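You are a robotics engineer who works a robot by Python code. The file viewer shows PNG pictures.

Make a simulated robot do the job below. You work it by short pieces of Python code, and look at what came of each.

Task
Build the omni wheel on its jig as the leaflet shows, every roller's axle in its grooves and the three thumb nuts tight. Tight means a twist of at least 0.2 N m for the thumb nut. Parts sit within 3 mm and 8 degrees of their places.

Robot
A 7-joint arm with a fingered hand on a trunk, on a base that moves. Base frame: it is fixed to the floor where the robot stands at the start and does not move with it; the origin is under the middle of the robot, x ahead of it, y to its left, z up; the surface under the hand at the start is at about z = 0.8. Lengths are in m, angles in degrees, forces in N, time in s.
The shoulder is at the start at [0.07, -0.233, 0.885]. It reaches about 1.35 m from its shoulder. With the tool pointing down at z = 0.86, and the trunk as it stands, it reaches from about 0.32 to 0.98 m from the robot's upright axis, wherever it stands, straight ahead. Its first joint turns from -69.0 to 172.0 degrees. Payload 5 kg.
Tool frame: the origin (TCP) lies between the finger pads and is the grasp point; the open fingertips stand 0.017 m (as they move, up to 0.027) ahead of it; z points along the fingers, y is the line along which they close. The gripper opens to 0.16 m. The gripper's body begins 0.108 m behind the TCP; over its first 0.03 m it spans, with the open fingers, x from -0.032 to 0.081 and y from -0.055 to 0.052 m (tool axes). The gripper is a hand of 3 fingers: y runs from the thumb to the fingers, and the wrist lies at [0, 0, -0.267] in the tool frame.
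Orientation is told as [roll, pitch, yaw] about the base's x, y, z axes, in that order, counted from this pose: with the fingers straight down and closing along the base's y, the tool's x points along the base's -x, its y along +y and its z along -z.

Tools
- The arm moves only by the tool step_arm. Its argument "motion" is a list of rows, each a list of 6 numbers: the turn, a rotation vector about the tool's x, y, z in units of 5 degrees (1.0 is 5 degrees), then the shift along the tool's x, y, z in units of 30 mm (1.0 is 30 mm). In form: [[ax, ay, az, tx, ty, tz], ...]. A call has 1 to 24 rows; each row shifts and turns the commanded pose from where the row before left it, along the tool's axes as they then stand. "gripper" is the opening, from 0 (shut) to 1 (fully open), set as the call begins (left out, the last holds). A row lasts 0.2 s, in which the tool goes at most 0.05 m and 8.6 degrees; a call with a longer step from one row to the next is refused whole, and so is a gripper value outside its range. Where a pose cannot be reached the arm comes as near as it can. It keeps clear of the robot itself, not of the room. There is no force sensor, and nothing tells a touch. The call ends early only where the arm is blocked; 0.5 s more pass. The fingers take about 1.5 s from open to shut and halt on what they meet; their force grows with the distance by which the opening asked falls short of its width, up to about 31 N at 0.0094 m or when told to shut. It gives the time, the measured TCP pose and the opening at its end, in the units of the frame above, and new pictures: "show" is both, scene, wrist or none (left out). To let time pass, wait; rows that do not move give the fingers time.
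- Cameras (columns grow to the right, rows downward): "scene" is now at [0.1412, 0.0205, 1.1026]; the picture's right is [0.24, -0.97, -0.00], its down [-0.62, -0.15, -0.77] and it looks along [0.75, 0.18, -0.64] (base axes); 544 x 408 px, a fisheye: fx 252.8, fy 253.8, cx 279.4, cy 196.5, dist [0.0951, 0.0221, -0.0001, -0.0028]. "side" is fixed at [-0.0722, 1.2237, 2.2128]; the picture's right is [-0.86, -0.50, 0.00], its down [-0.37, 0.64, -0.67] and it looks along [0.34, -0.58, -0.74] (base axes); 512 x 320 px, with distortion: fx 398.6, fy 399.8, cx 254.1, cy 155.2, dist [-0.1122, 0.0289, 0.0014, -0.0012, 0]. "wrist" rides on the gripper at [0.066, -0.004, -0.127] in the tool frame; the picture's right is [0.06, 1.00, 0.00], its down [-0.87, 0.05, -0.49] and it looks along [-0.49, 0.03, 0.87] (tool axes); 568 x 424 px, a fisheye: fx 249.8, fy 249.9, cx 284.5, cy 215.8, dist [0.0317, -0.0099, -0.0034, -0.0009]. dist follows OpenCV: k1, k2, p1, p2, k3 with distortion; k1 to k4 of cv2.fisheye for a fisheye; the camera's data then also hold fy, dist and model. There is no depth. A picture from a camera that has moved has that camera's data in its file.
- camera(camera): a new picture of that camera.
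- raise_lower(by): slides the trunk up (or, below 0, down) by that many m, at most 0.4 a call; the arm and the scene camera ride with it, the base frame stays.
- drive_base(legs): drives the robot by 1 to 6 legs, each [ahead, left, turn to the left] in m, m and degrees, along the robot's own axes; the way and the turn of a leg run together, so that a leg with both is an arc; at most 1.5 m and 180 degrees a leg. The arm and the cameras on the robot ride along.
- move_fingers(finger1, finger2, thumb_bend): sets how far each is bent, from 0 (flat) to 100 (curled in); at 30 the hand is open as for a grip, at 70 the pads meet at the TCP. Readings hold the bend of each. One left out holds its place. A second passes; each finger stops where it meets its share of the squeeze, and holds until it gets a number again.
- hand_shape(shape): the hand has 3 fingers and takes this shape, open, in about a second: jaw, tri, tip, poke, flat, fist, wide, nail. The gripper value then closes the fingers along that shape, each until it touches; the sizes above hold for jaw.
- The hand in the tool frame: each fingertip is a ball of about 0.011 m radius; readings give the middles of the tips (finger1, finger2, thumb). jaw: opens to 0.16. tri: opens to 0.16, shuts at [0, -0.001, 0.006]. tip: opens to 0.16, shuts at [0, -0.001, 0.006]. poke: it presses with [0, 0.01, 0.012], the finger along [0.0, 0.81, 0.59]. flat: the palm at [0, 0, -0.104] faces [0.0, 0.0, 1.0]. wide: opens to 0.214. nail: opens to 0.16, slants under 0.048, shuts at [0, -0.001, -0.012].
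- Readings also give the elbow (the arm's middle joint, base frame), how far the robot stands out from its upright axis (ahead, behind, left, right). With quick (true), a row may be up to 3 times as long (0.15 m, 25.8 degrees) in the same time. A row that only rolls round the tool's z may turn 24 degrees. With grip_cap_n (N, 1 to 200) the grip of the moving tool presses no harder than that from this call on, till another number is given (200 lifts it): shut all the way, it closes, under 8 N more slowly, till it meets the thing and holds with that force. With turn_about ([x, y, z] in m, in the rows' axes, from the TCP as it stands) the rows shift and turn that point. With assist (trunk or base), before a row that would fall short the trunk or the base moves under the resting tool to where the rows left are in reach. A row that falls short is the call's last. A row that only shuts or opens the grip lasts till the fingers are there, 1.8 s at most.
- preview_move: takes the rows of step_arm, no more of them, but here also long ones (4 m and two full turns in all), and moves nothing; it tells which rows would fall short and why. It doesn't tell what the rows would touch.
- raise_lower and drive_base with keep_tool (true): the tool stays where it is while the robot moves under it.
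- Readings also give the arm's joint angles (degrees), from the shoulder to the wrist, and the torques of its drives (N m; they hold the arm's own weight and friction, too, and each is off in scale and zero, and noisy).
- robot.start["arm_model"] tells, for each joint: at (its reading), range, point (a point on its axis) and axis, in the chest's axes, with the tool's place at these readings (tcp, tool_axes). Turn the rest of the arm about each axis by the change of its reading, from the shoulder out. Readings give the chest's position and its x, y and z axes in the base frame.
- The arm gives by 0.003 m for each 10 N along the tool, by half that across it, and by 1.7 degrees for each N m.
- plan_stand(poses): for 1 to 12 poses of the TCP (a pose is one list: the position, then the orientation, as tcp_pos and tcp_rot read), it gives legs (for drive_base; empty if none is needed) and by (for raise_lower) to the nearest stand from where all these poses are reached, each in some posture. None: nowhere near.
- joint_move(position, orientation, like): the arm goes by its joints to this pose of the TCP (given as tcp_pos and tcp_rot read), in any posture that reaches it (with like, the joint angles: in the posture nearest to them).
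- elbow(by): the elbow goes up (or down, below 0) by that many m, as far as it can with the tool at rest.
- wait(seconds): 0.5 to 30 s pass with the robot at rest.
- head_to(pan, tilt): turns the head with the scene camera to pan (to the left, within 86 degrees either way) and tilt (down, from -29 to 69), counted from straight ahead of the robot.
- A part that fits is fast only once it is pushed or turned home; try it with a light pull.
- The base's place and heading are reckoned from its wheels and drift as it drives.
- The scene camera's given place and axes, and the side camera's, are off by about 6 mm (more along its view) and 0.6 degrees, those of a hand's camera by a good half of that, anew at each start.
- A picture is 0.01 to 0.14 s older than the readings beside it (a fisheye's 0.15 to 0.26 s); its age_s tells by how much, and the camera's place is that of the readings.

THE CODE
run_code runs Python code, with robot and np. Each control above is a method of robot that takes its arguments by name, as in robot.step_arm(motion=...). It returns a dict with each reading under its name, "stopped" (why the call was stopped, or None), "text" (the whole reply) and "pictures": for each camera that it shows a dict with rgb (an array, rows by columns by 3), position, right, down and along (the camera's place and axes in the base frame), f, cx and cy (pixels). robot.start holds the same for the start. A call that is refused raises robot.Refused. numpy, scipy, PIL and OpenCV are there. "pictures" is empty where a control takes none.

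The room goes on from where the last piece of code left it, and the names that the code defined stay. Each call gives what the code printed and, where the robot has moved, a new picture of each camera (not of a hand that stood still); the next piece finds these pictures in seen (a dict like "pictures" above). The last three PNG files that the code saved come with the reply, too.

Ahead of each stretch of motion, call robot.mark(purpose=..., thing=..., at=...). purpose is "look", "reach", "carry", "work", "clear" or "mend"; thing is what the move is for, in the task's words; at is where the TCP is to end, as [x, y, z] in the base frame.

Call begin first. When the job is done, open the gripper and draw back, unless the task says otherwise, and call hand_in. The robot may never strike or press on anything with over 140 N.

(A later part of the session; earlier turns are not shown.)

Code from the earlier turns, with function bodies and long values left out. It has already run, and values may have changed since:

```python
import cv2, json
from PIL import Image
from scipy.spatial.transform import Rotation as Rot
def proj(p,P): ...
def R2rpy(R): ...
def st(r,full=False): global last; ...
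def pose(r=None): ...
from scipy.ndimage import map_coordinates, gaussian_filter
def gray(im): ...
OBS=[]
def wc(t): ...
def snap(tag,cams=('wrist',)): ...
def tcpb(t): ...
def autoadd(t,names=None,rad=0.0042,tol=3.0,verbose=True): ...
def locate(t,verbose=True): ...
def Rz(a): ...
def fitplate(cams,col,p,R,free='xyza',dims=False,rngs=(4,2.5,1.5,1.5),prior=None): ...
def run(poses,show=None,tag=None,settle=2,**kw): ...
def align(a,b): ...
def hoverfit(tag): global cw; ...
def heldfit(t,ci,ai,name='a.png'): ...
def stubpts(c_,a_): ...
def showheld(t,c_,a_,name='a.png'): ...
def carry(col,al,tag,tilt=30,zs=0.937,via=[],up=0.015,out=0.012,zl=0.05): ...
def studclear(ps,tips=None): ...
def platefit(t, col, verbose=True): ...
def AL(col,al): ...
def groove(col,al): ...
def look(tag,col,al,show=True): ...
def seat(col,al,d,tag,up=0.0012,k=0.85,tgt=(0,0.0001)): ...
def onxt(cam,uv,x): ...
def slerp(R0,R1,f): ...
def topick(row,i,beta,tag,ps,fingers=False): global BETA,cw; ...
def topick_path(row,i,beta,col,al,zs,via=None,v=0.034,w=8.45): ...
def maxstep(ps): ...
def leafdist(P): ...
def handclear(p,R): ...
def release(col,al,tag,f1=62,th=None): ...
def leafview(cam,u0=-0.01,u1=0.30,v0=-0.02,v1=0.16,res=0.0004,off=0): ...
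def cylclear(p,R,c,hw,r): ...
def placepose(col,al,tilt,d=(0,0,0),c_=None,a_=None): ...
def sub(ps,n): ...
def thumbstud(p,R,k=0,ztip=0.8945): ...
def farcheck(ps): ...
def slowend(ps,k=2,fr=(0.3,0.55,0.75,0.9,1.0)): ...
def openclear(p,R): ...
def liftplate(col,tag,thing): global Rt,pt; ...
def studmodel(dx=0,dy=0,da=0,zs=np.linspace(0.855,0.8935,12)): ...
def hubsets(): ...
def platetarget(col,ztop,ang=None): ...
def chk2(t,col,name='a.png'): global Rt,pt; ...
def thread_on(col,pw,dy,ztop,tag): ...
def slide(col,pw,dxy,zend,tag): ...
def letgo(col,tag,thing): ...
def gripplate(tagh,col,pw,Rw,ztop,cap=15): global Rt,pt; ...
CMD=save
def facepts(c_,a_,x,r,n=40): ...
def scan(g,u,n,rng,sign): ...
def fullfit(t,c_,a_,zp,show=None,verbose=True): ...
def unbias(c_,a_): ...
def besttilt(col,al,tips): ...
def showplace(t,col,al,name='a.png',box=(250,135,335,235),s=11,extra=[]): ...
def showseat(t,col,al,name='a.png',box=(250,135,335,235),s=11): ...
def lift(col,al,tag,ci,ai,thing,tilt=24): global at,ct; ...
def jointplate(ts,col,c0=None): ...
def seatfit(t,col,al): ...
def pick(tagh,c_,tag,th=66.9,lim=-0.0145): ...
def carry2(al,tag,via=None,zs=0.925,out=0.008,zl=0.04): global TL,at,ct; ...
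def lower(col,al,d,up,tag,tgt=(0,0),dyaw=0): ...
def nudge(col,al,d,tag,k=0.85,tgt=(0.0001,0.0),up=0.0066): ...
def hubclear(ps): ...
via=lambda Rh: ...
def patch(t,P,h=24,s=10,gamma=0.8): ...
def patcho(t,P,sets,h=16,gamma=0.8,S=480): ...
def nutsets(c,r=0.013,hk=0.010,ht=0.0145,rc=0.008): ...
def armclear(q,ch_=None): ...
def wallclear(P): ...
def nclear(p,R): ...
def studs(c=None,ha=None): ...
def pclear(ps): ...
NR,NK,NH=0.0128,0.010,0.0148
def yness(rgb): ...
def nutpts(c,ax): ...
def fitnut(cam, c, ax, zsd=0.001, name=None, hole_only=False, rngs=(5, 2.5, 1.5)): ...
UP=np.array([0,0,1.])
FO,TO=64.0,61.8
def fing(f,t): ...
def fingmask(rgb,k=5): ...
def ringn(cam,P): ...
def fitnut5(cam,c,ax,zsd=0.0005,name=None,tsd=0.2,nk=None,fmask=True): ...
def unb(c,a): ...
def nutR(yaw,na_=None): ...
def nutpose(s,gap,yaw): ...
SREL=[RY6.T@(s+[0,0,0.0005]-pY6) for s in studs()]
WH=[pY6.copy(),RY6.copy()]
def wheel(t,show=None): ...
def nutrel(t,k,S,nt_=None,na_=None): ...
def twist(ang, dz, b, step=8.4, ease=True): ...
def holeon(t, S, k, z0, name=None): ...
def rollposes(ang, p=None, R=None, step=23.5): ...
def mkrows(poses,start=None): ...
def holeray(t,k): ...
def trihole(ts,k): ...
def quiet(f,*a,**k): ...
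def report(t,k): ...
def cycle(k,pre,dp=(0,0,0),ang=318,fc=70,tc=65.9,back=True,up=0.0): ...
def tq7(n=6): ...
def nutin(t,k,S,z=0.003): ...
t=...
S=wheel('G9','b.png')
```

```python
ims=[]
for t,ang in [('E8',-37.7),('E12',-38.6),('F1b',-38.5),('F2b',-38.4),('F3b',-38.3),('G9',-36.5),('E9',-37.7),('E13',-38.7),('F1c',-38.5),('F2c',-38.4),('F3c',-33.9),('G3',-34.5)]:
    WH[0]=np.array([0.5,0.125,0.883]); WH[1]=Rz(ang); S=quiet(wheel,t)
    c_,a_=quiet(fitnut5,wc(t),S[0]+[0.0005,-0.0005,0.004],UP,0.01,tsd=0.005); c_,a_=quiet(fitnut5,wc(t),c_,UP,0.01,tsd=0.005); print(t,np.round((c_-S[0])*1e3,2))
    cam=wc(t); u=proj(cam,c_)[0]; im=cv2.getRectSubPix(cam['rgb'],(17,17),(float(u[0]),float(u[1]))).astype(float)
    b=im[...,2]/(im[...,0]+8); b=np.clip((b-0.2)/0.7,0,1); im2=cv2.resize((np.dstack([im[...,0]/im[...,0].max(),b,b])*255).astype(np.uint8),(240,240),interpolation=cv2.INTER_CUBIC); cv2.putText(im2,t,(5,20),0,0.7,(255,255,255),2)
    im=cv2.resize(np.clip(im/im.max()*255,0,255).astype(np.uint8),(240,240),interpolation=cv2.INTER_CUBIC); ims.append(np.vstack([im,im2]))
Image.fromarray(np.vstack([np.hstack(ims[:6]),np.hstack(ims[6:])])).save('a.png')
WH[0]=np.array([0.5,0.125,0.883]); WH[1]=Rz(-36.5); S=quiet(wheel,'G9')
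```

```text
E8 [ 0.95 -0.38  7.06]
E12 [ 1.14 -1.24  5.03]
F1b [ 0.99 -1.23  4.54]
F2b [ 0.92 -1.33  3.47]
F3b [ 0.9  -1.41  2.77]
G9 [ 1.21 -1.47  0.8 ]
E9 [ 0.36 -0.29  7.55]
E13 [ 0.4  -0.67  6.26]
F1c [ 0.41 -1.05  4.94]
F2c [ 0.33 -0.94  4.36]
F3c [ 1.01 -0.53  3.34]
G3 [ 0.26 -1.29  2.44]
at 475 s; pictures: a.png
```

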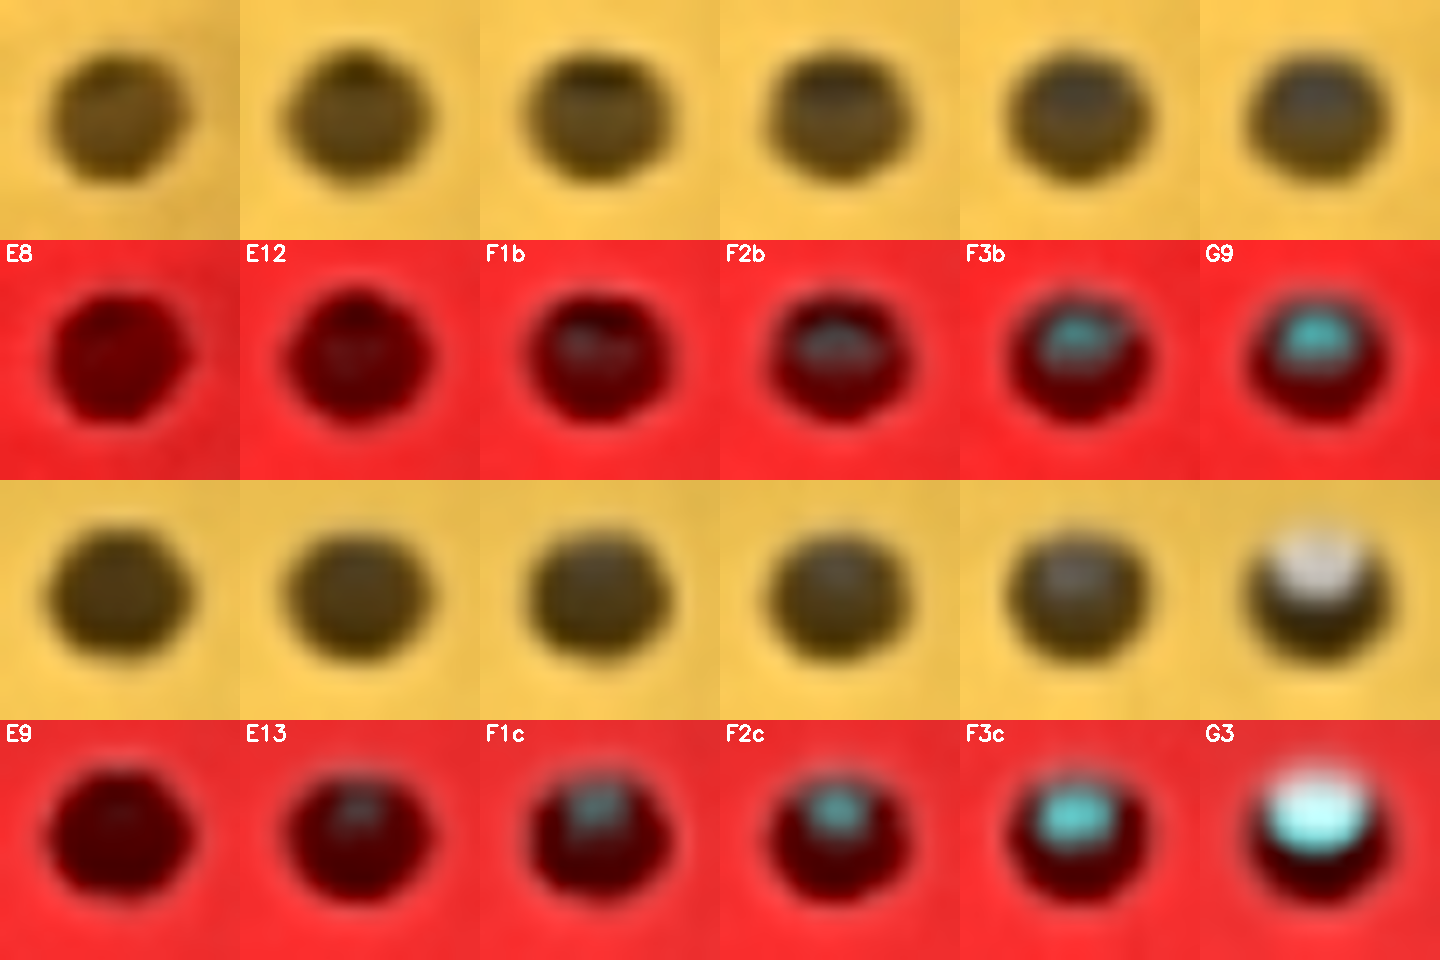

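```python
def knurl(cam,c,Ns=None,N=None,name=None):
    a=np.radians(np.arange(0,360,1.0)); rr=np.linspace(NR-0.0009,NR+0.0005,6); f=cam['rgb'].astype(float); g=gray(cam['rgb']); fm=fingmask(cam['rgb'],5)
    P=np.array([[c+r*np.array([np.cos(x),np.sin(x),0]) for x in a] for r in rr]); u=proj(cam,P.reshape(-1,3))
    v=map_coordinates(g,[u[:,1],u[:,0]],order=3).reshape(len(rr),-1).mean(0)
    def ring(r): 
        u=proj(cam,c+r*np.c_[np.cos(a),np.sin(a),0*a]); return map_coordinates(g,[u[:,1],u[:,0]],order=1),map_coordinates(fm,[u[:,1],u[:,0]],order=0)
    from scipy.ndimage import gaussian_filter1d as g1
    vi,m1=ring(NR-0.0018); vo,m2=ring(NR+0.0016); con=g1(vi-vo,5,mode='wrap'); w=con*(g1((m1+m2>0)*1.0,3,mode='wrap')<0.05)
    hp=np.clip(v-g1(v,5,mode='wrap'),-25,25); w=np.sign(w)*np.minimum(np.abs(w),60)
    F=lambda n:(hp*w*np.exp(1j*n*a)).sum()/max((w*w).sum(),1e-9)
    if Ns is not None: return [(n,round(abs(F(n))*100,1)) for n in Ns]
    z=F(N); return (np.degrees(np.angle(z))/N)%(360/N),abs(z)*100
c_=quiet(fitnut5,wc('h4'),np.array([0.7418,-0.3693,0.8128]),UP,0.01,tsd=0.005)[0]
print(knurl(wc('h4'),c_,range(20,40)))
c_=quiet(fitnut5,wc('E2'),np.array([0.6853,-0.2678,0.8135]),UP,0.01,tsd=0.005)[0]
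print(knurl(wc('E2'),c_,range(20,40)))
```

```text
[(20, np.float64(0.8)), (21, np.float64(0.6)), (22, np.float64(1.0)), (23, np.float64(4.6)), (24, np.float64(7.7)), (25, np.float64(4.9)), (26, np.float64(1.4)), (27, np.float64(0.7)), (28, np.float64(0.2)), (29, np.float64(0.1)), (30, np.float64(0.6)), (31, np.float64(0.2)), (32, np.float64(0.4)), (33, np.float64(0.7)), (34, np.float64(0.5)), (35, np.float64(0.2)), (36, np.float64(0.2)), (37, np.float64(0.4)), (38, np.float64(0.5)), (39, np.float64(0.3))]
[(20, np.float64(1.3)), (21, np.float64(1.1)), (22, np.float64(2.7)), (23, np.float64(1.8)), (24, np.float64(6.6)), (25, np.float64(1.5)), (26, np.float64(4.2)), (27, np.float64(1.5)), (28, np.float64(0.3)), (29, np.float64(1.7)), (30, np.float64(0.6)), (31, np.float64(2.1)), (32, np.float64(0.4)), (33, np.float64(0.1)), (34, np.float64(0.7)), (35, np.float64(0.6)), (36, np.float64(1.0)), (37, np.float64(0.3)), (38, np.float64(0.3)), (39, np.float64(1.0))]
at 475 s; pictures: none, as the robot has not moved
```

```python
WA={'E8':-37.7,'E9':-37.7,'E12':-38.6,'E13':-38.7,'F1b':-38.5,'F1c':-38.5,'F2b':-38.4,'F2c':-38.4,'F3b':-38.3,'F3c':-33.9,'G2':-34.6,'G3':-34.5,'G9':-36.5}
def phase(t,k,z=0.003,verbose=True):
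    S=quiet(wheel,t); c_=quiet(fitnut5,wc(t),S[k]+[0.0005,-0.0005,z],UP,0.01,tsd=0.005)[0]; c_=quiet(fitnut5,wc(t),c_,UP,0.01,tsd=0.005)[0]
    ph,amp=knurl(wc(t),c_,N=24); ang=np.degrees(np.arctan2(WH[1][1,0],WH[1][0,0]))
    if verbose: print('  ',t,'knurl world',round(ph,1),'on wheel',round((ph-ang)%15,1),'amp',round(amp,1),'top over tip',round((c_-S[k])[2]*1e3,2))
    return (ph-ang)%15
for t,ang in WA.items():
    WH[0]=np.array([0.5,0.125,0.883]); WH[1]=Rz(ang); phase(t,0,0.004)
```

```text
E8 knurl world 8.1 on wheel 0.8 amp 4.2 top over tip 7.06
   E9 knurl world 7.9 on wheel 0.6 amp 5.5 top over tip 7.55
   E12 knurl world 3.7 on wheel 12.4 amp 5.2 top over tip 5.03
   E13 knurl world 3.2 on wheel 11.9 amp 5.9 top over tip 6.26
   F1b knurl world 2.6 on wheel 11.1 amp 4.9 top over tip 4.54
   F1c knurl world 2.4 on wheel 10.9 amp 5.4 top over tip 4.94
   F2b knurl world 4.0 on wheel 12.4 amp 4.4 top over tip 3.47
   F2c knurl world 3.6 on wheel 12.0 amp 6.1 top over tip 4.36
   F3b knurl world 3.6 on wheel 11.9 amp 4.6 top over tip 2.77
   F3c knurl world 8.6 on wheel 12.5 amp 6.5 top over tip 3.34
   G2 knurl world 0.9 on wheel 5.6 amp 7.2 top over tip 2.03
   G3 knurl world 1.0 on wheel 5.5 amp 6.6 top over tip 2.44
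   G9 knurl world 4.9 on wheel 11.5 amp 4.4 top over tip 0.8
at 475 s; pictures: none, as the robot has not moved
```

```python
WH[0]=np.array([0.5,0.125,0.883]); WH[1]=Rz(-36.5); S=quiet(wheel,'G9')
SREL[0]=SREL[0]+WH[1].T@np.array([0.00075,-0.00055,0]); S=quiet(wheel,'G9')
robot.mark(purpose='work',thing='first thumb nut: screw it down',at=[float(v) for v in S[0][:2]]+[0.9017])
p_,R_=tcpb('G9'); e=S[0][:2]-p_[:2]; print(np.round(e*1e3,2))
ps=rollposes(316); pc=CMD[0]+np.r_[e+[0.0004,-0.0009],-0.0060]
ps+=[((CMD[0]+pc*2)/3,ps[-1][1]),(pc,ps[-1][1])]
run(ps,tag='H0',grip_cap_n=17); S=report('H0',0); v=nutin('H0',0,S); ph=phase('H0',0); print(last['joint torques'])
```

```text
[ 0.48 -0.87]
t 478.6 pos [0.5293, 0.1206, 0.9009] rot [-0.2, 0.3, -120.0] w 0.0417 stopped None q [101.9, 26.6, -129.6, 115.8, -54.4, -4.5, -156.0]
   err mm [-2.8 -2.  -1. ] deg [-0.02 -0.01  0.07]
H0 tcp est [0.5297 0.1208 0.9011] minus cmd mm [-2.3 -1.8 -0.8] deg [0.01 0.05 0.06]
   H0 wheel [0.5    0.1248 0.8826] -36.44 tcp-stud [-0.3  -1.16] over cover 18.7 yaw err 0.01 w 0.0417 [63.0, 63.0, 61.0] J7 -156.0 tq7 -0.01
   H0 nut-stud [-0.66 -0.2   2.57] in tool [ 0.62 -0.78  5.19]
   H0 knurl world 4.8 on wheel 11.2 amp 5.7 top over tip 2.56
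[43.2, -0.24, 17.26, -1.07, -0.66, -0.28, -0.01]
at 479 s; pictures: scene, wrist, side
```

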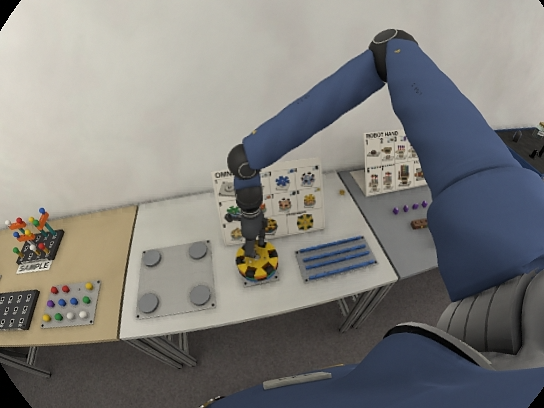

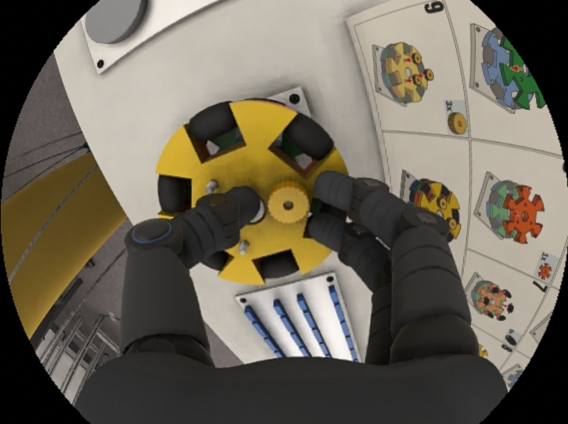

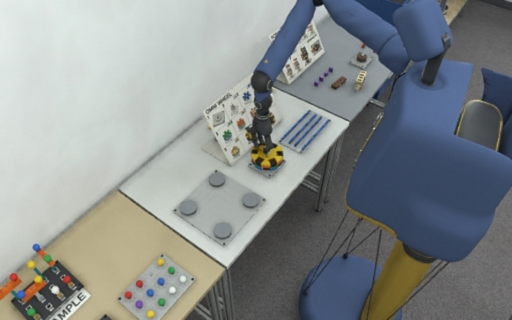

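```python
fing(70,66.3); snap('H1'); S=report('H1',0); print(last['joint torques'])
for t in ('H2','H3','H4'):
    quiet(run,rollposes(-105,step=22),tag=t); S=report(t,0); print(last['fingertips'],last['joint torques'])
    p_,R_=tcpb(t); ph=knurl(wc(t),quiet(fitnut5,wc(t),S[0]+[0,0,0.002],UP,0.0007,tsd=0.005)[0],N=24); print('   knurl in hand',round((ph[0]-R2rpy(R_)[2])%15,1),round(ph[1],1))
    if last['joint torques'][6]>0.36 or abs(last['bend'][0]-last['bend'][1])>2: break
h=holeon(t,S,0,0.003,'a.png')
p_,R_=tcpb('H1'); S1=quiet(wheel,'H1'); ph=knurl(wc('H1'),quiet(fitnut5,wc('H1'),S1[0]+[0,0,0.002],UP,0.0007,tsd=0.005)[0],N=24); print('H1 knurl in hand',round((ph[0]-R2rpy(R_)[2])%15,1),round(ph[1],1)); S=quiet(wheel,t)
```

```text
t 480.6 pos [0.5322, 0.1223, 0.9024] rot [-0.1, 0.2, -120.0] w 0.0214 stopped None q [101.9, 26.5, -129.6, 115.8, -54.4, -4.4, -156.0]
    [[0.0155, 0.0107, 0.0072], [-0.0143, 0.0125, 0.0066], [0.0005, -0.0219, 0.006]] [70.0, 69.0, 66.0]
H1 tcp est [0.5315 0.1217 0.9027] minus cmd mm [-0.6 -1.   0.8] deg [-0.15  0.01 -0.02]
   H1 wheel [0.5002 0.1252 0.8823] -38.12 tcp-stud [0.31 0.03] over cover 19.1 yaw err 0.0 w 0.0214 [70.0, 69.0, 66.0] J7 -156.0 tq7 0.33
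[39.73, -1.46, 15.12, -1.96, 0.07, -0.36, 0.33]
   H2 wheel [0.5017 0.1249 0.8822] -38.37 tcp-stud [-0.14  0.58] over cover 18.2 yaw err -0.6 w 0.0211 [70.0, 70.0, 66.0] J7 -52.6 tq7 0.24
[[0.0144, 0.0114, 0.0059], [-0.0139, 0.0124, 0.0068], [-0.0003, -0.021, 0.0055]] [42.63, 0.87, 18.15, -1.4, 0.03, -0.87, 0.24]
   knurl in hand 2.3 9.2
   H3 wheel [0.5002 0.1254 0.8839] -39.68 tcp-stud [0.33 0.77] over cover 18.9 yaw err 0.12 w 0.0225 [69.0, 69.0, 65.0] J7 50.5 tq7 0.02
[[0.0143, 0.0126, 0.0079], [-0.0145, 0.0129, 0.0065], [0.0001, -0.0223, 0.0048]] [39.09, 0.94, 17.21, -0.53, -0.72, -0.74, 0.02]
   knurl in hand 13.8 5.0
   H4 wheel [0.5008 0.1261 0.8833] -39.8 tcp-stud [-1.11 -0.68] over cover 18.4 yaw err 0.57 w 0.0221 [69.0, 70.0, 66.0] J7 153.7 tq7 0.38
[[0.0148, 0.0132, 0.0075], [-0.0144, 0.0112, 0.006], [-0.0004, -0.0211, 0.0043]] [40.6, 1.24, 18.27, -2.2, 0.26, -2.31, 0.38]
   knurl in hand 12.1 5.1
H4 nut top over stud tip 2.42 over cover 13.35 sideways -0.12 n 24
H1 knurl in hand 14.8 6.3
at 491 s; pictures: scene, wrist, side, a.png
```

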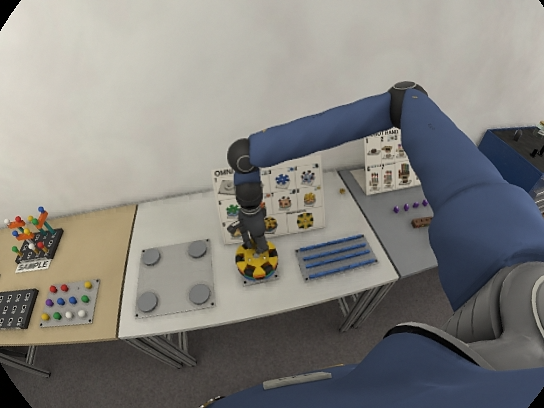

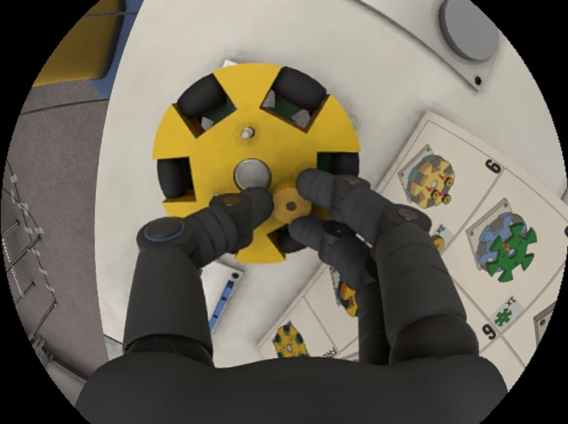

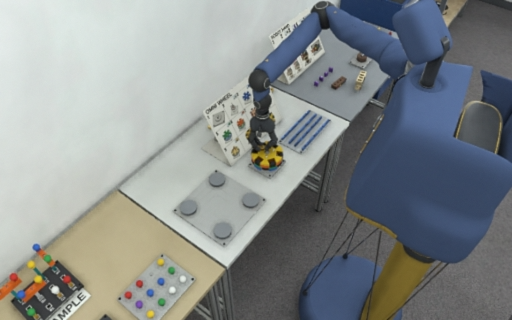

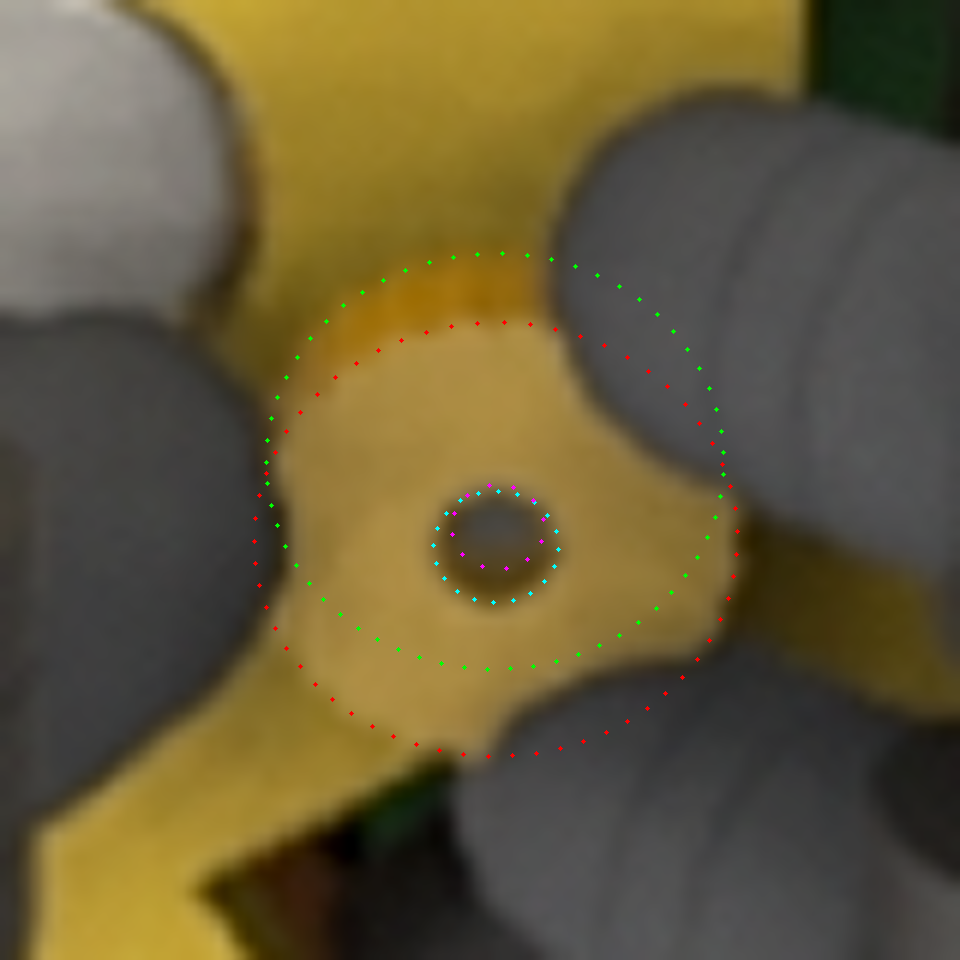

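```python
def phase2(t,k,z=0.002):
    S=quiet(wheel,t); c_=quiet(fitnut5,wc(t),S[k]+[0,0,z],UP,0.0007,tsd=0.005)[0]
    ph,amp=knurl(wc(t),c_,N=24); ang=np.degrees(np.arctan2(WH[1][1,0],WH[1][0,0])); print('  ',t,'knurl on wheel',round((ph-ang)%15,1),'amp',round(amp,1)); return (ph-ang)%15
snap('H4b'); report('H4b',0); phase2('H4',0); phase2('H4b',0)
run([(CMD[0],CMD[1]@Rz(3.75)),(CMD[0],CMD[1]@Rz(7.5))],tag='H5'); S=report('H5',0); print(last['fingertips'],last['joint torques']); phase2('H5',0)
for t in ('H0','H1','H2','H3'): phase2(t,0)
S=quiet(wheel,'H5')
```

```text
H4b tcp est [0.5291 0.1199 0.9018] minus cmd mm [-3.  -2.8 -0.1] deg [-0.07  0.75  0.4 ]
   H4b wheel [0.5    0.125  0.8829] -39.29 tcp-stud [ 0.37 -0.46] over cover 19.4 yaw err 0.44 w 0.0221 [69.0, 70.0, 66.0] J7 153.7 tq7 0.38
   H4 knurl on wheel 7.4 amp 5.1
   H4b knurl on wheel 14.4 amp 3.7
t 492.0 pos [0.5304, 0.1183, 0.9027] rot [-0.1, 0.1, -82.1] w 0.0235 stopped None q [87.0, 33.9, -106.9, 114.8, -74.2, -10.2, 161.9]
   err mm [-1.7 -4.3  0.8] deg [-0.29  0.08  0.47]
H5 tcp est [0.53   0.1182 0.9027] minus cmd mm [-2.1 -4.4  0.8] deg [-0.37  0.04  0.43]
   H5 wheel [0.5008 0.125  0.883 ] -39.69 tcp-stud [ 0.19 -0.73] over cover 19.1 yaw err 0.45 w 0.0235 [68.0, 69.0, 66.0] J7 161.9 tq7 0.35
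[[0.0148, 0.0132, 0.0075], [-0.0155, 0.0135, 0.0066], [0.0001, -0.0225, 0.006]] [39.74, 0.86, 17.34, -0.41, 0.21, -0.87, 0.35]
   H5 knurl on wheel 4.3 amp 4.7
   H0 knurl on wheel 11.2 amp 5.7
   H1 knurl on wheel 7.9 amp 6.3
   H2 knurl on wheel 10.0 amp 9.2
   H3 knurl on wheel 8.5 amp 5.0
at 493 s; pictures: scene, wrist, side
```

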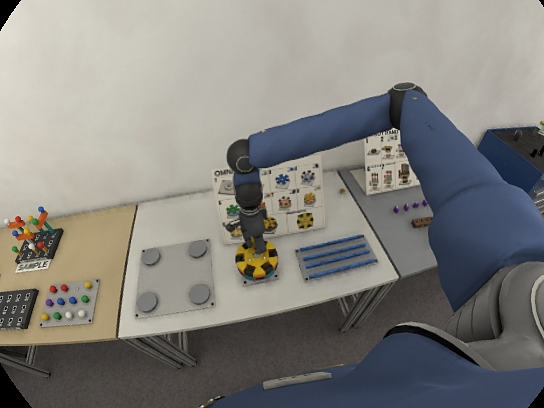

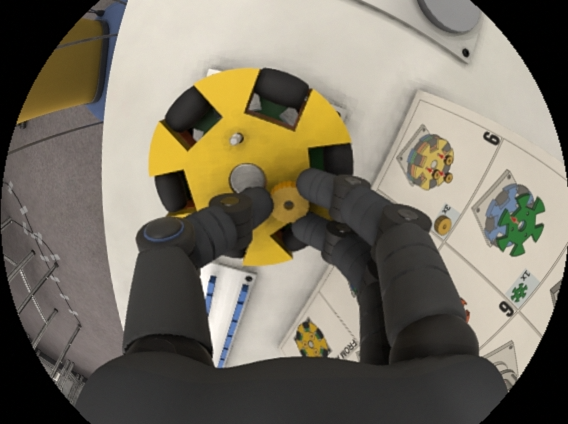

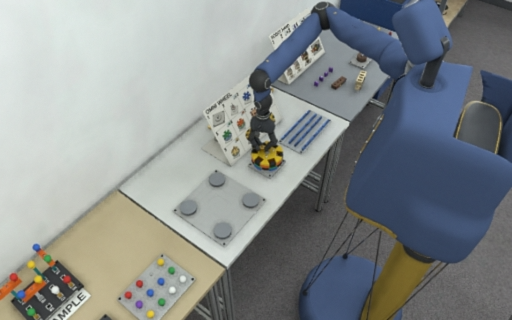

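```python
p0=CMD[0].copy()
run([(p0+[0,0,0.002],CMD[1]),(p0+[0,0,0.004],CMD[1]),(p0+[0,0,0.005],CMD[1])],gripper=0.2,grip_cap_n=24,tag='H6'); print(last['fingertips'],last['joint torques'])
S=report('H6',0); phase('H6',0); v=nutin('H6',0,S)
ps=rollposes(115); p_,R_=tcpb('H6'); e=S[0][:2]-p_[:2]; print(np.round(e*1e3,2))
```

```text
t 496.4 pos [0.5291, 0.1206, 0.9051] rot [0.3, -0.1, -82.6] w 0.0312 stopped None q [90.6, 33.0, -110.9, 115.8, -71.2, -9.0, 163.7]
   err mm [-3.  -2.  -1.8] deg [-0.44 -0.34 -0.03]
H6 tcp est [0.5301 0.1211 0.9057] minus cmd mm [-2.  -1.5 -1.2] deg [-0.44 -0.38  0.07]
[[0.0154, 0.026, 0.0068], [-0.0149, 0.0268, 0.0067], [-0.0007, -0.028, 0.0045]] [43.46, 0.08, 20.72, 0.89, -0.08, -0.15, 0.03]
   H6 wheel [0.5008 0.1262 0.8838] -39.53 tcp-stud [0.07 0.47] over cover 21.7 yaw err 0.08 w 0.0312 [62.0, 62.0, 62.0] J7 163.7 tq7 0.03
   H6 knurl world 8.8 on wheel 3.3 amp 5.6 top over tip 1.73
   H6 nut-stud [-0.11 -0.53  1.82] in tool [-0.95 -0.36  8.92]
[-0.07 -0.47]
at 497 s; pictures: scene, wrist, side
```

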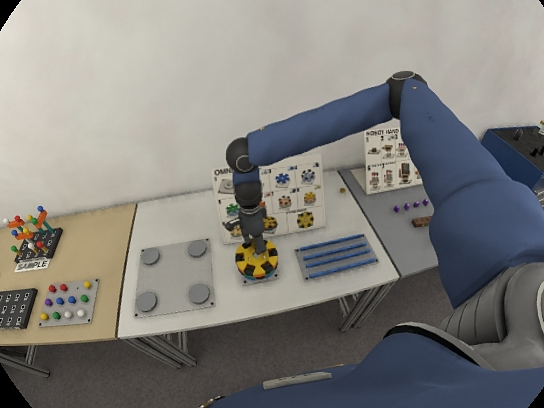

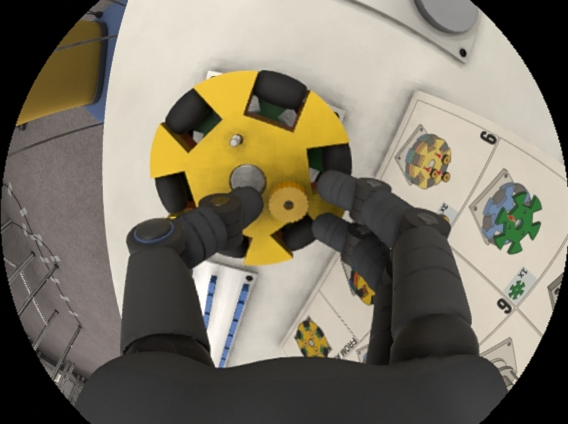

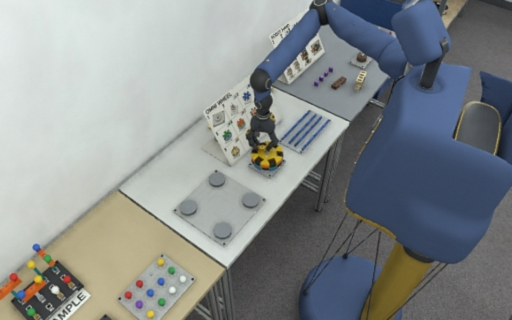

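```python
def torq(n=4):
    v=[last['joint torques'][6]]; ye=[]
    for i in range(n):
        r=robot.wait(seconds=0.5); v.append(r['joint torques'][6]); ye.append(round(float(np.degrees(Rot.from_matrix(pose(r)[1]@CMD[1].T).as_rotvec()[2])),2))
    print('   tq7',v,'mean',round(np.mean(v),2),'yaw err',ye); return np.mean(v)
robot.mark(purpose='work',thing='first thumb nut: turn it tight',at=[float(v) for v in S[0][:2]]+[0.9015])
ps=rollposes(105); pc=CMD[0]+np.r_[e+[0.0003,0.0],-0.0040]
ps+=[(pc,ps[-1][1])]
quiet(run,ps,tag='H7'); S=report('H7',0); v=nutin('H7',0,S); ph=phase('H7',0)
fing(70.3,66.8); snap('H8'); S=report('H8',0); print(last['joint torques'])
quiet(run,rollposes(-52.5,step=12),tag='H9'); S=report('H9',0); print(last['fingertips'],last['joint torques']); torq(3)
h=holeon('H9',S,0,0.003,'a.png')
```

```text
H7 wheel [0.5004 0.1255 0.8833] -39.39 tcp-stud [0.04 0.13] over cover 18.8 yaw err 0.02 w 0.0315 [62.0, 62.0, 62.0] J7 59.4 tq7 0.26
   H7 nut-stud [0.63 1.25 1.73] in tool [-0.96  0.78  6.17]
   H7 knurl world 9.0 on wheel 3.4 amp 5.3 top over tip 1.72
t 499.9 pos [0.5289, 0.1201, 0.9022] rot [0.3, 0.0, 22.3] w 0.0211 stopped None q [95.4, 31.1, -118.5, 115.8, -64.5, -6.8, 59.6]
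    [[0.0148, 0.0123, 0.0057], [-0.0149, 0.0106, 0.0065], [-0.0001, -0.0214, 0.0046]] [69.0, 69.0, 65.0]
H8 tcp est [0.5294 0.1206 0.9024] minus cmd mm [-2.9 -1.5 -0.5] deg [-0.09 -0.02 -0.09]
   H8 wheel [0.5001 0.1254 0.8833] -38.72 tcp-stud [0.03 0.1 ] over cover 19.2 yaw err -0.07 w 0.0211 [69.0, 69.0, 65.0] J7 59.6 tq7 0.18
[41.95, 0.83, 18.41, -1.55, -1.25, -0.3, 0.18]
   H9 wheel [0.5005 0.1254 0.8829] -39.72 tcp-stud [0.21 0.44] over cover 19.1 yaw err 0.05 w 0.0197 [70.0, 69.0, 66.0] J7 111.3 tq7 0.13
[[0.0147, 0.0101, 0.0063], [-0.0149, 0.0106, 0.0065], [-0.0001, -0.0205, 0.0056]] [40.51, 1.25, 18.03, 0.47, -1.13, -0.05, 0.13]
   tq7 [0.13, 0.16, 0.46, 0.16] mean 0.23 yaw err [0.17, 0.17, 0.17]
H9 nut top over stud tip 2.61 over cover 13.53 sideways 0.65 n 24
at 504 s; pictures: scene, wrist, side, a.png
```

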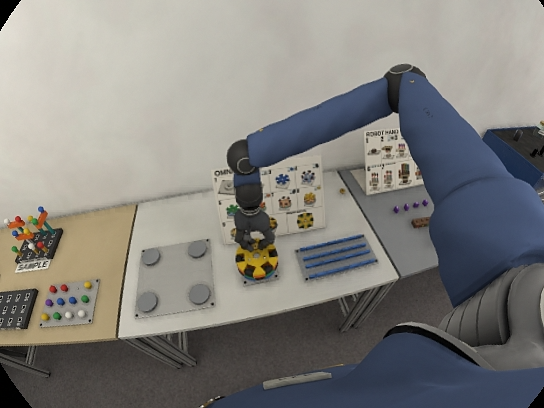

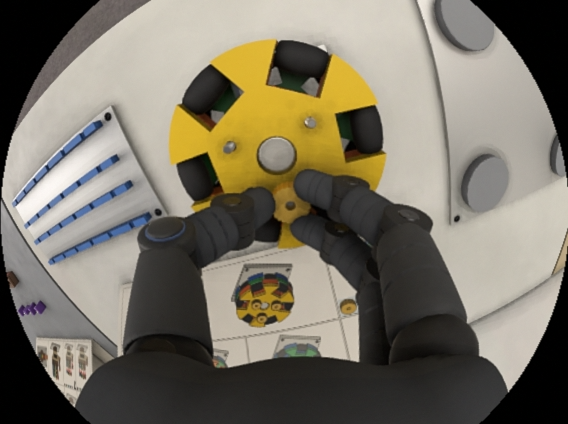

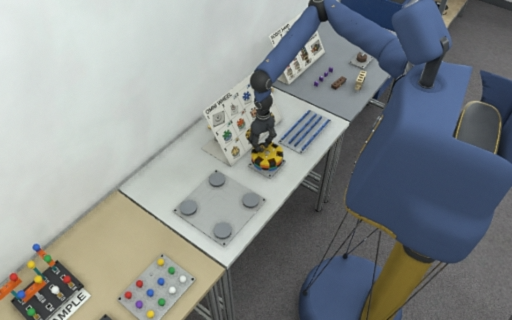

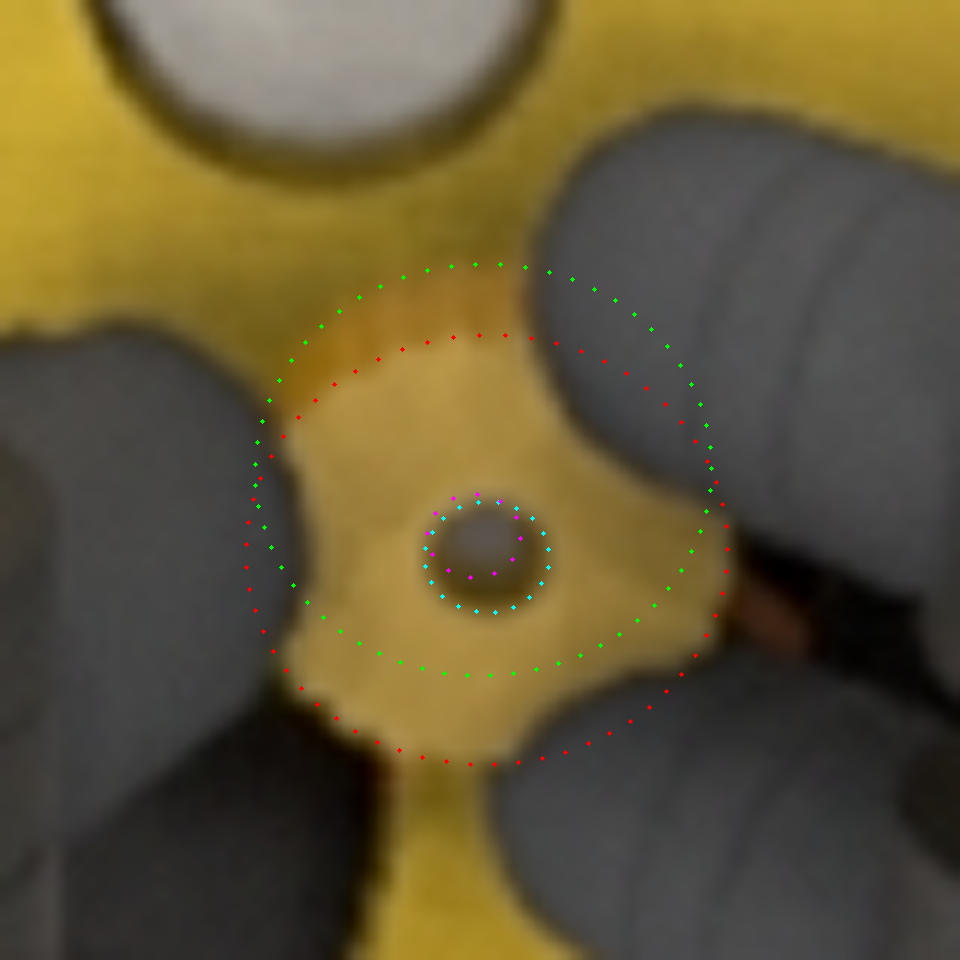

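```python
for t in ('H7','H8','H9'): phase2(t,0)
def unwrap(t,k,z=0.002):
    S=quiet(wheel,t); cam=wc(t); c=quiet(fitnut5,cam,S[k]+[0,0,z],UP,0.0007,tsd=0.005)[0]; ang=np.degrees(np.arctan2(WH[1][1,0],WH[1][0,0]))
    a=np.radians(np.arange(0,360,0.25)+ang); rr=np.linspace(NR-0.003,NR+0.004,70)
    P=np.array([c+r*np.c_[np.cos(a),np.sin(a),0*a] for r in rr]); u=proj(cam,P.reshape(-1,3))
    im=np.stack([map_coordinates(cam['rgb'][...,i].astype(float),[u[:,1],u[:,0]],order=3).reshape(len(rr),-1) for i in range(3)],-1)
    im=np.clip(im*1.25,0,255).astype(np.uint8); im=cv2.resize(im,(1440,140)); im[:8,::60]=(255,0,0); im[-8:,::60]=(255,0,0); cv2.putText(im,t,(5,24),0,0.6,(0,0,255),2); return im
Image.fromarray(np.vstack([unwrap(t,0) for t in ('H0','H1','H2','H3','H4','H4b','H5','H6','H7','H8','H9')])).save('a.png')
```

```text
H7 knurl on wheel 3.4 amp 5.3
   H8 knurl on wheel 14.7 amp 7.2
   H9 knurl on wheel 6.7 amp 5.3
at 504 s; pictures: a.png
```

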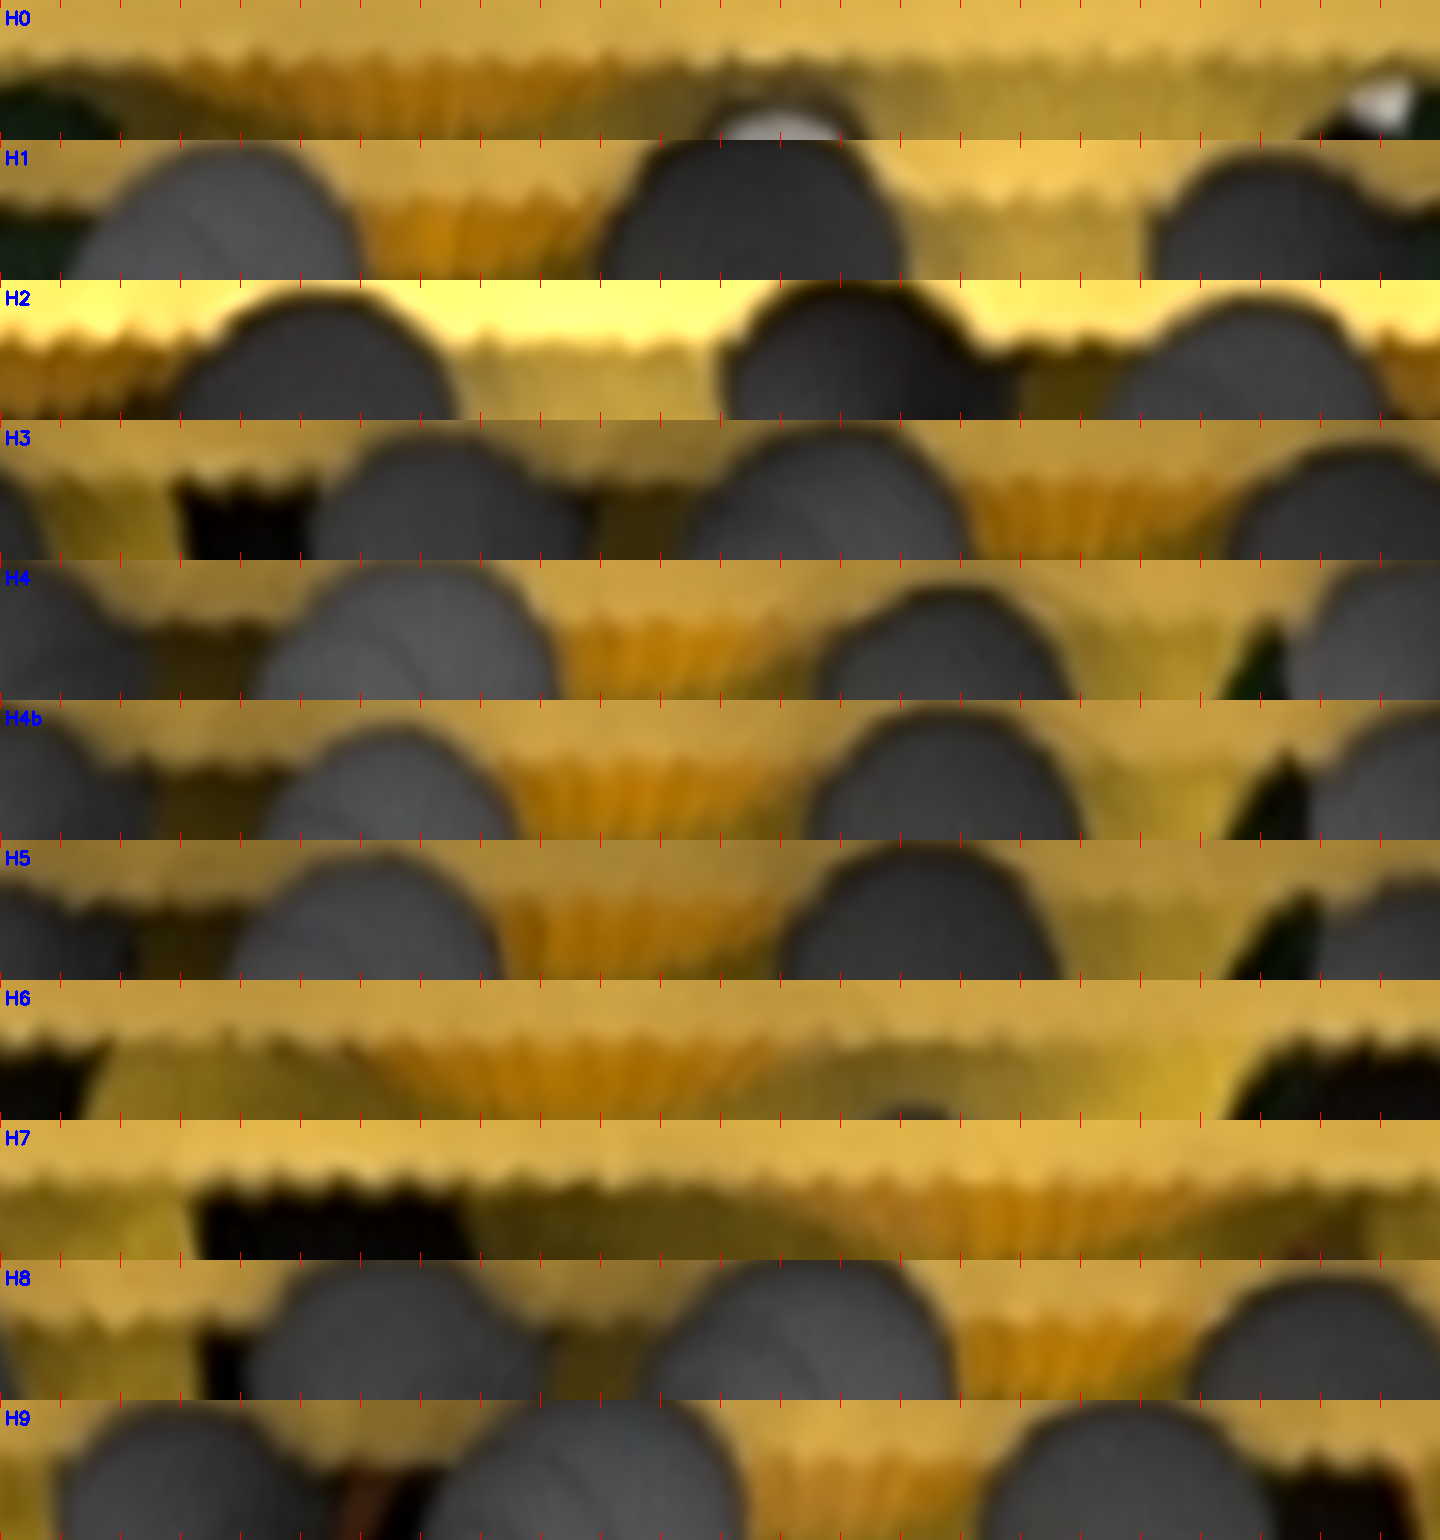

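```python
def tipdepth(t,k,z=0.002,S=None):
    S=quiet(wheel,t); cam=wc(t); c=quiet(fitnut5,cam,S[k]+[0,0,z],UP,0.0007,tsd=0.005)[0]
    hv=cam['position']-c; th=np.arctan2(np.linalg.norm(hv[:2]),hv[2]); e=np.r_[hv[:2],0]/np.linalg.norm(hv[:2]); sd=np.cross(UP,e)
    xs=np.linspace(-0.006,0.006,121); P=np.array([c+xs[:,None]*e+w*sd for w in np.linspace(-0.0008,0.0008,5)]); u=proj(cam,P.reshape(-1,3))
    f=np.stack([map_coordinates(cam['rgb'][...,i].astype(float),[u[:,1],u[:,0]],order=3).reshape(5,-1).mean(0) for i in range(3)],-1)
    return xs,f,th,c
import matplotlib; matplotlib.use('Agg'); import matplotlib.pyplot as plt
fig,axs=plt.subplots(3,4,figsize=(15,10))
for ax_,t in zip(axs.ravel(),('F1c','F2c','F3c','G2','G5','G9','H0','H2','H3','H6','H7','H9')):
    xs,f,th,c=tipdepth(t,0); ax_.plot(xs*1e3,f[:,0],'r',xs*1e3,f[:,2],'b',xs*1e3,f[:,2]/f[:,0]*200,'k'); ax_.set_title(t+' %.1f'%np.degrees(th)); ax_.grid(); ax_.set_xticks(range(-6,7))
plt.tight_layout(); plt.savefig('a.png',dpi=90); plt.close()
```

```text
Traceback (most recent call last):
  File "code252", line 7, in <module>
    import matplotlib; matplotlib.use('Agg'); import matplotlib.pyplot as plt
    ^^^^^^^^^^^^^^^^^
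ModuleNotFoundError: No module named 'matplotlib'
at 504 s; pictures: none, as the robot has not moved
```

```python
def plotim(xs,ys,title,W=360,H=300,ymax=260):
    im=np.full((H,W,3),255,np.uint8); X=lambda x:((x-xs[0])/(xs[-1]-xs[0])*(W-1)).astype(int)
    for x in np.arange(np.ceil(xs[0]),xs[-1]+.01): cv2.line(im,(int(X(np.array(x))),0),(int(X(np.array(x))),H),(150,150,150) if x==0 else (225,225,225),1)
    for y,c in zip(ys,[(255,0,0),(0,0,255),(0,0,0)]): cv2.polylines(im,[np.c_[X(xs),(H-1-y/ymax*(H-1)).astype(int)].astype(np.int32)],False,c,2)
    cv2.putText(im,title,(5,18),0,0.6,(0,120,0),2); return im
ims=[]
for t in ('F1c','F2c','F3c','G2','G5','G9','H0','H2','H3','H6','H7','H9'):
    xs,f,th,c=tipdepth(t,0); ims.append(plotim(xs*1e3,[f[:,0],f[:,2],f[:,2]/f[:,0]*200],t+' %.1f'%np.degrees(th)))
Image.fromarray(np.vstack([np.hstack(ims[i*4:i*4+4]) for i in range(3)])).save('a.png')
```

```text
at 504 s; pictures: a.png
```

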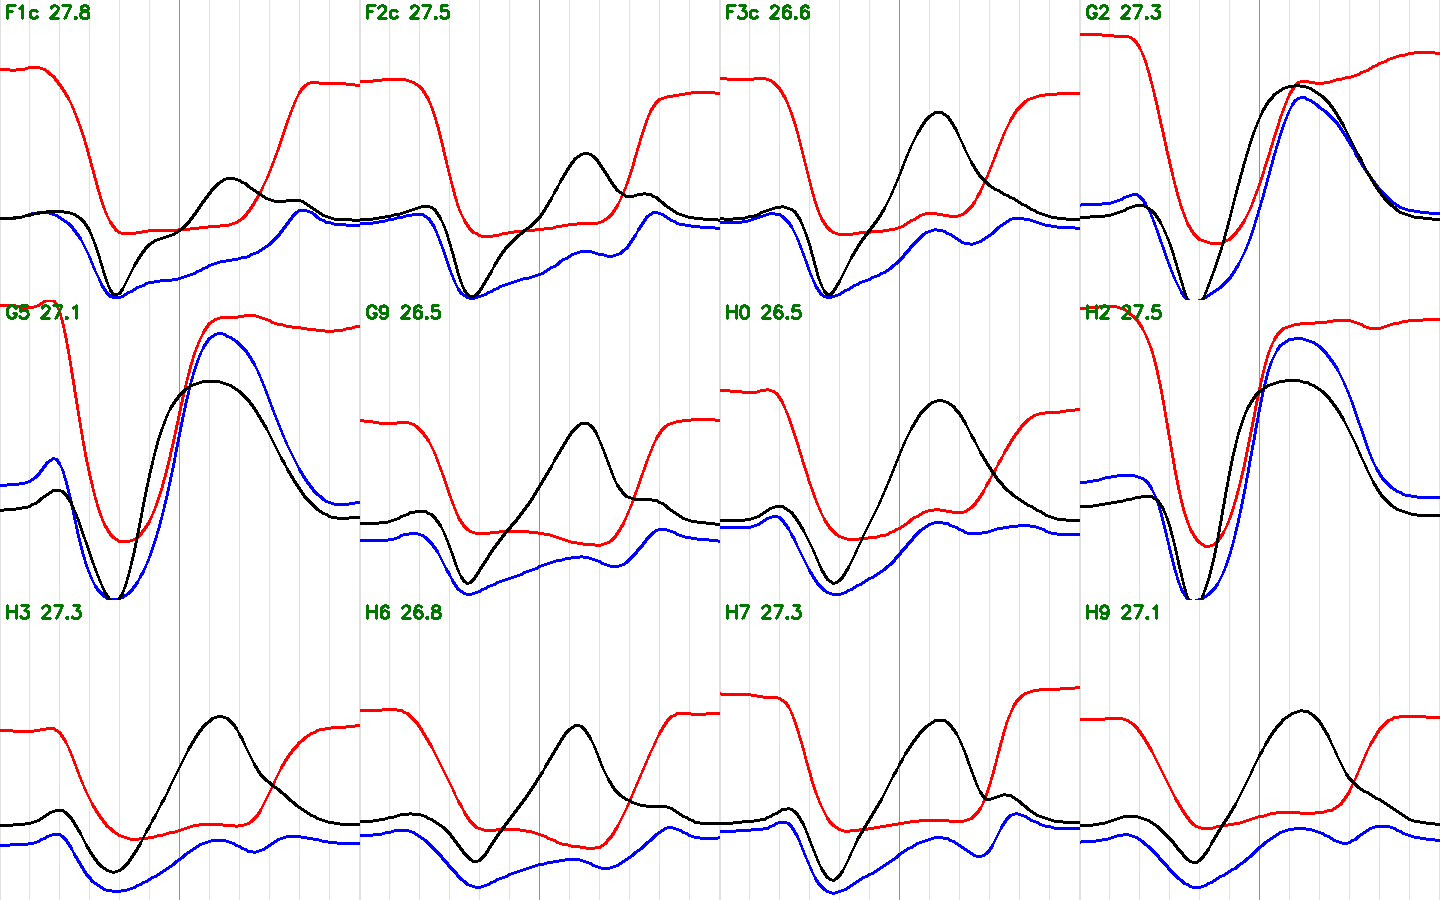

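```python
def j7(): return last['joint angles'][6]
def stroke(k,t,ang=None,step=23.5):
    ang=(159-j7()) if ang is None else ang
    quiet(run,rollposes(-ang,step=step),tag=t); S=report(t,k); print('    turned',round(ang,1),last['fingertips'],last['joint torques']); TURN[k]+=ang; return S
def rewind(k,t,ang=None,dp=(0,0,0),cap=20,up=0.0045,g=0.2):
    ang=(j7()+157)*1.012 if ang is None else ang
    p0=CMD[0].copy(); R0=CMD[1].copy(); ph_=p0+np.array(dp)*[1,1,0]+[0,0,up]
    ps=[(p0+(ph_-p0)*f,R0) for f in (0.3,0.75,1.0)]+rollposes(ang,ph_,R0); pe=p0+np.array(dp); ps+=[((ph_+3*pe)/4,ps[-1][1]),(pe,ps[-1][1])]
    quiet(run,ps,gripper=g,grip_cap_n=cap,tag=t,settle=1); S=report(t,k); v=nutin(t,k,S,0.002); phase(t,k,0.002); return S,v
TURN={0:4*318+50+268+322.5+52.5,1:0,2:0}
robot.mark(purpose='work',thing='first thumb nut: screw it down',at=[float(v) for v in S[0][:2]]+[0.9015])
S=stroke(0,'I1'); T=torq(1)
if T<0.4:
    S,v=rewind(0,'I2')
    if np.abs(v[:2]).max()<0.0016:
        fing(70.3,66.6); S=stroke(0,'I3'); T=torq(2)
```

```text
I1 wheel [0.5007 0.125  0.8827] -39.5 tcp-stud [0.75 0.37] over cover 19.6 yaw err 0.15 w 0.0209 [69.0, 69.0, 66.0] J7 157.8 tq7 0.12
    turned 47.7 [[0.0153, 0.0121, 0.0076], [-0.015, 0.0127, 0.0062], [0.0004, -0.0219, 0.0045]] [42.28, 0.68, 19.18, 0.14, -0.3, -0.2, 0.12]
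   tq7 [0.12, 0.14] mean 0.13 yaw err [0.17]
   I2 wheel [0.5004 0.1246 0.8827] -39.6 tcp-stud [ 0.52 -0.42] over cover 18.7 yaw err 0.19 w 0.0319 [62.0, 62.0, 62.0] J7 -156.5 tq7 0.17
   I2 nut-stud [-0.67  0.38  3.4 ] in tool [ 0.1  -1.42  4.37]
   I2 knurl world 9.9 on wheel 4.5 amp 6.1 top over tip 3.4
t 513.7 pos [0.5306, 0.1198, 0.9032] rot [-0.1, 0.4, -119.2] w 0.022 stopped None q [103.1, 26.6, -129.9, 116.4, -54.2, -3.8, -156.3]
    [[0.0155, 0.0124, 0.0055], [-0.0159, 0.0114, 0.0074], [-0.0005, -0.0217, 0.0051]] [69.0, 69.0, 66.0]
   I3 wheel [0.5007 0.125  0.8824] -39.76 tcp-stud [ 1.03 -0.56] over cover 19.8 yaw err 0.33 w 0.0218 [69.0, 69.0, 66.0] J7 153.9 tq7 0.63
    turned 315.3 [[0.0152, 0.0126, 0.0071], [-0.0159, 0.0114, 0.0074], [-0.0001, -0.0206, 0.0052]] [40.16, 1.78, 17.21, -1.05, 0.25, -1.33, 0.63]
   tq7 [0.63, 0.27, 0.39] mean 0.43 yaw err [0.4, 0.4]
at 520 s; pictures: scene, wrist, side
```

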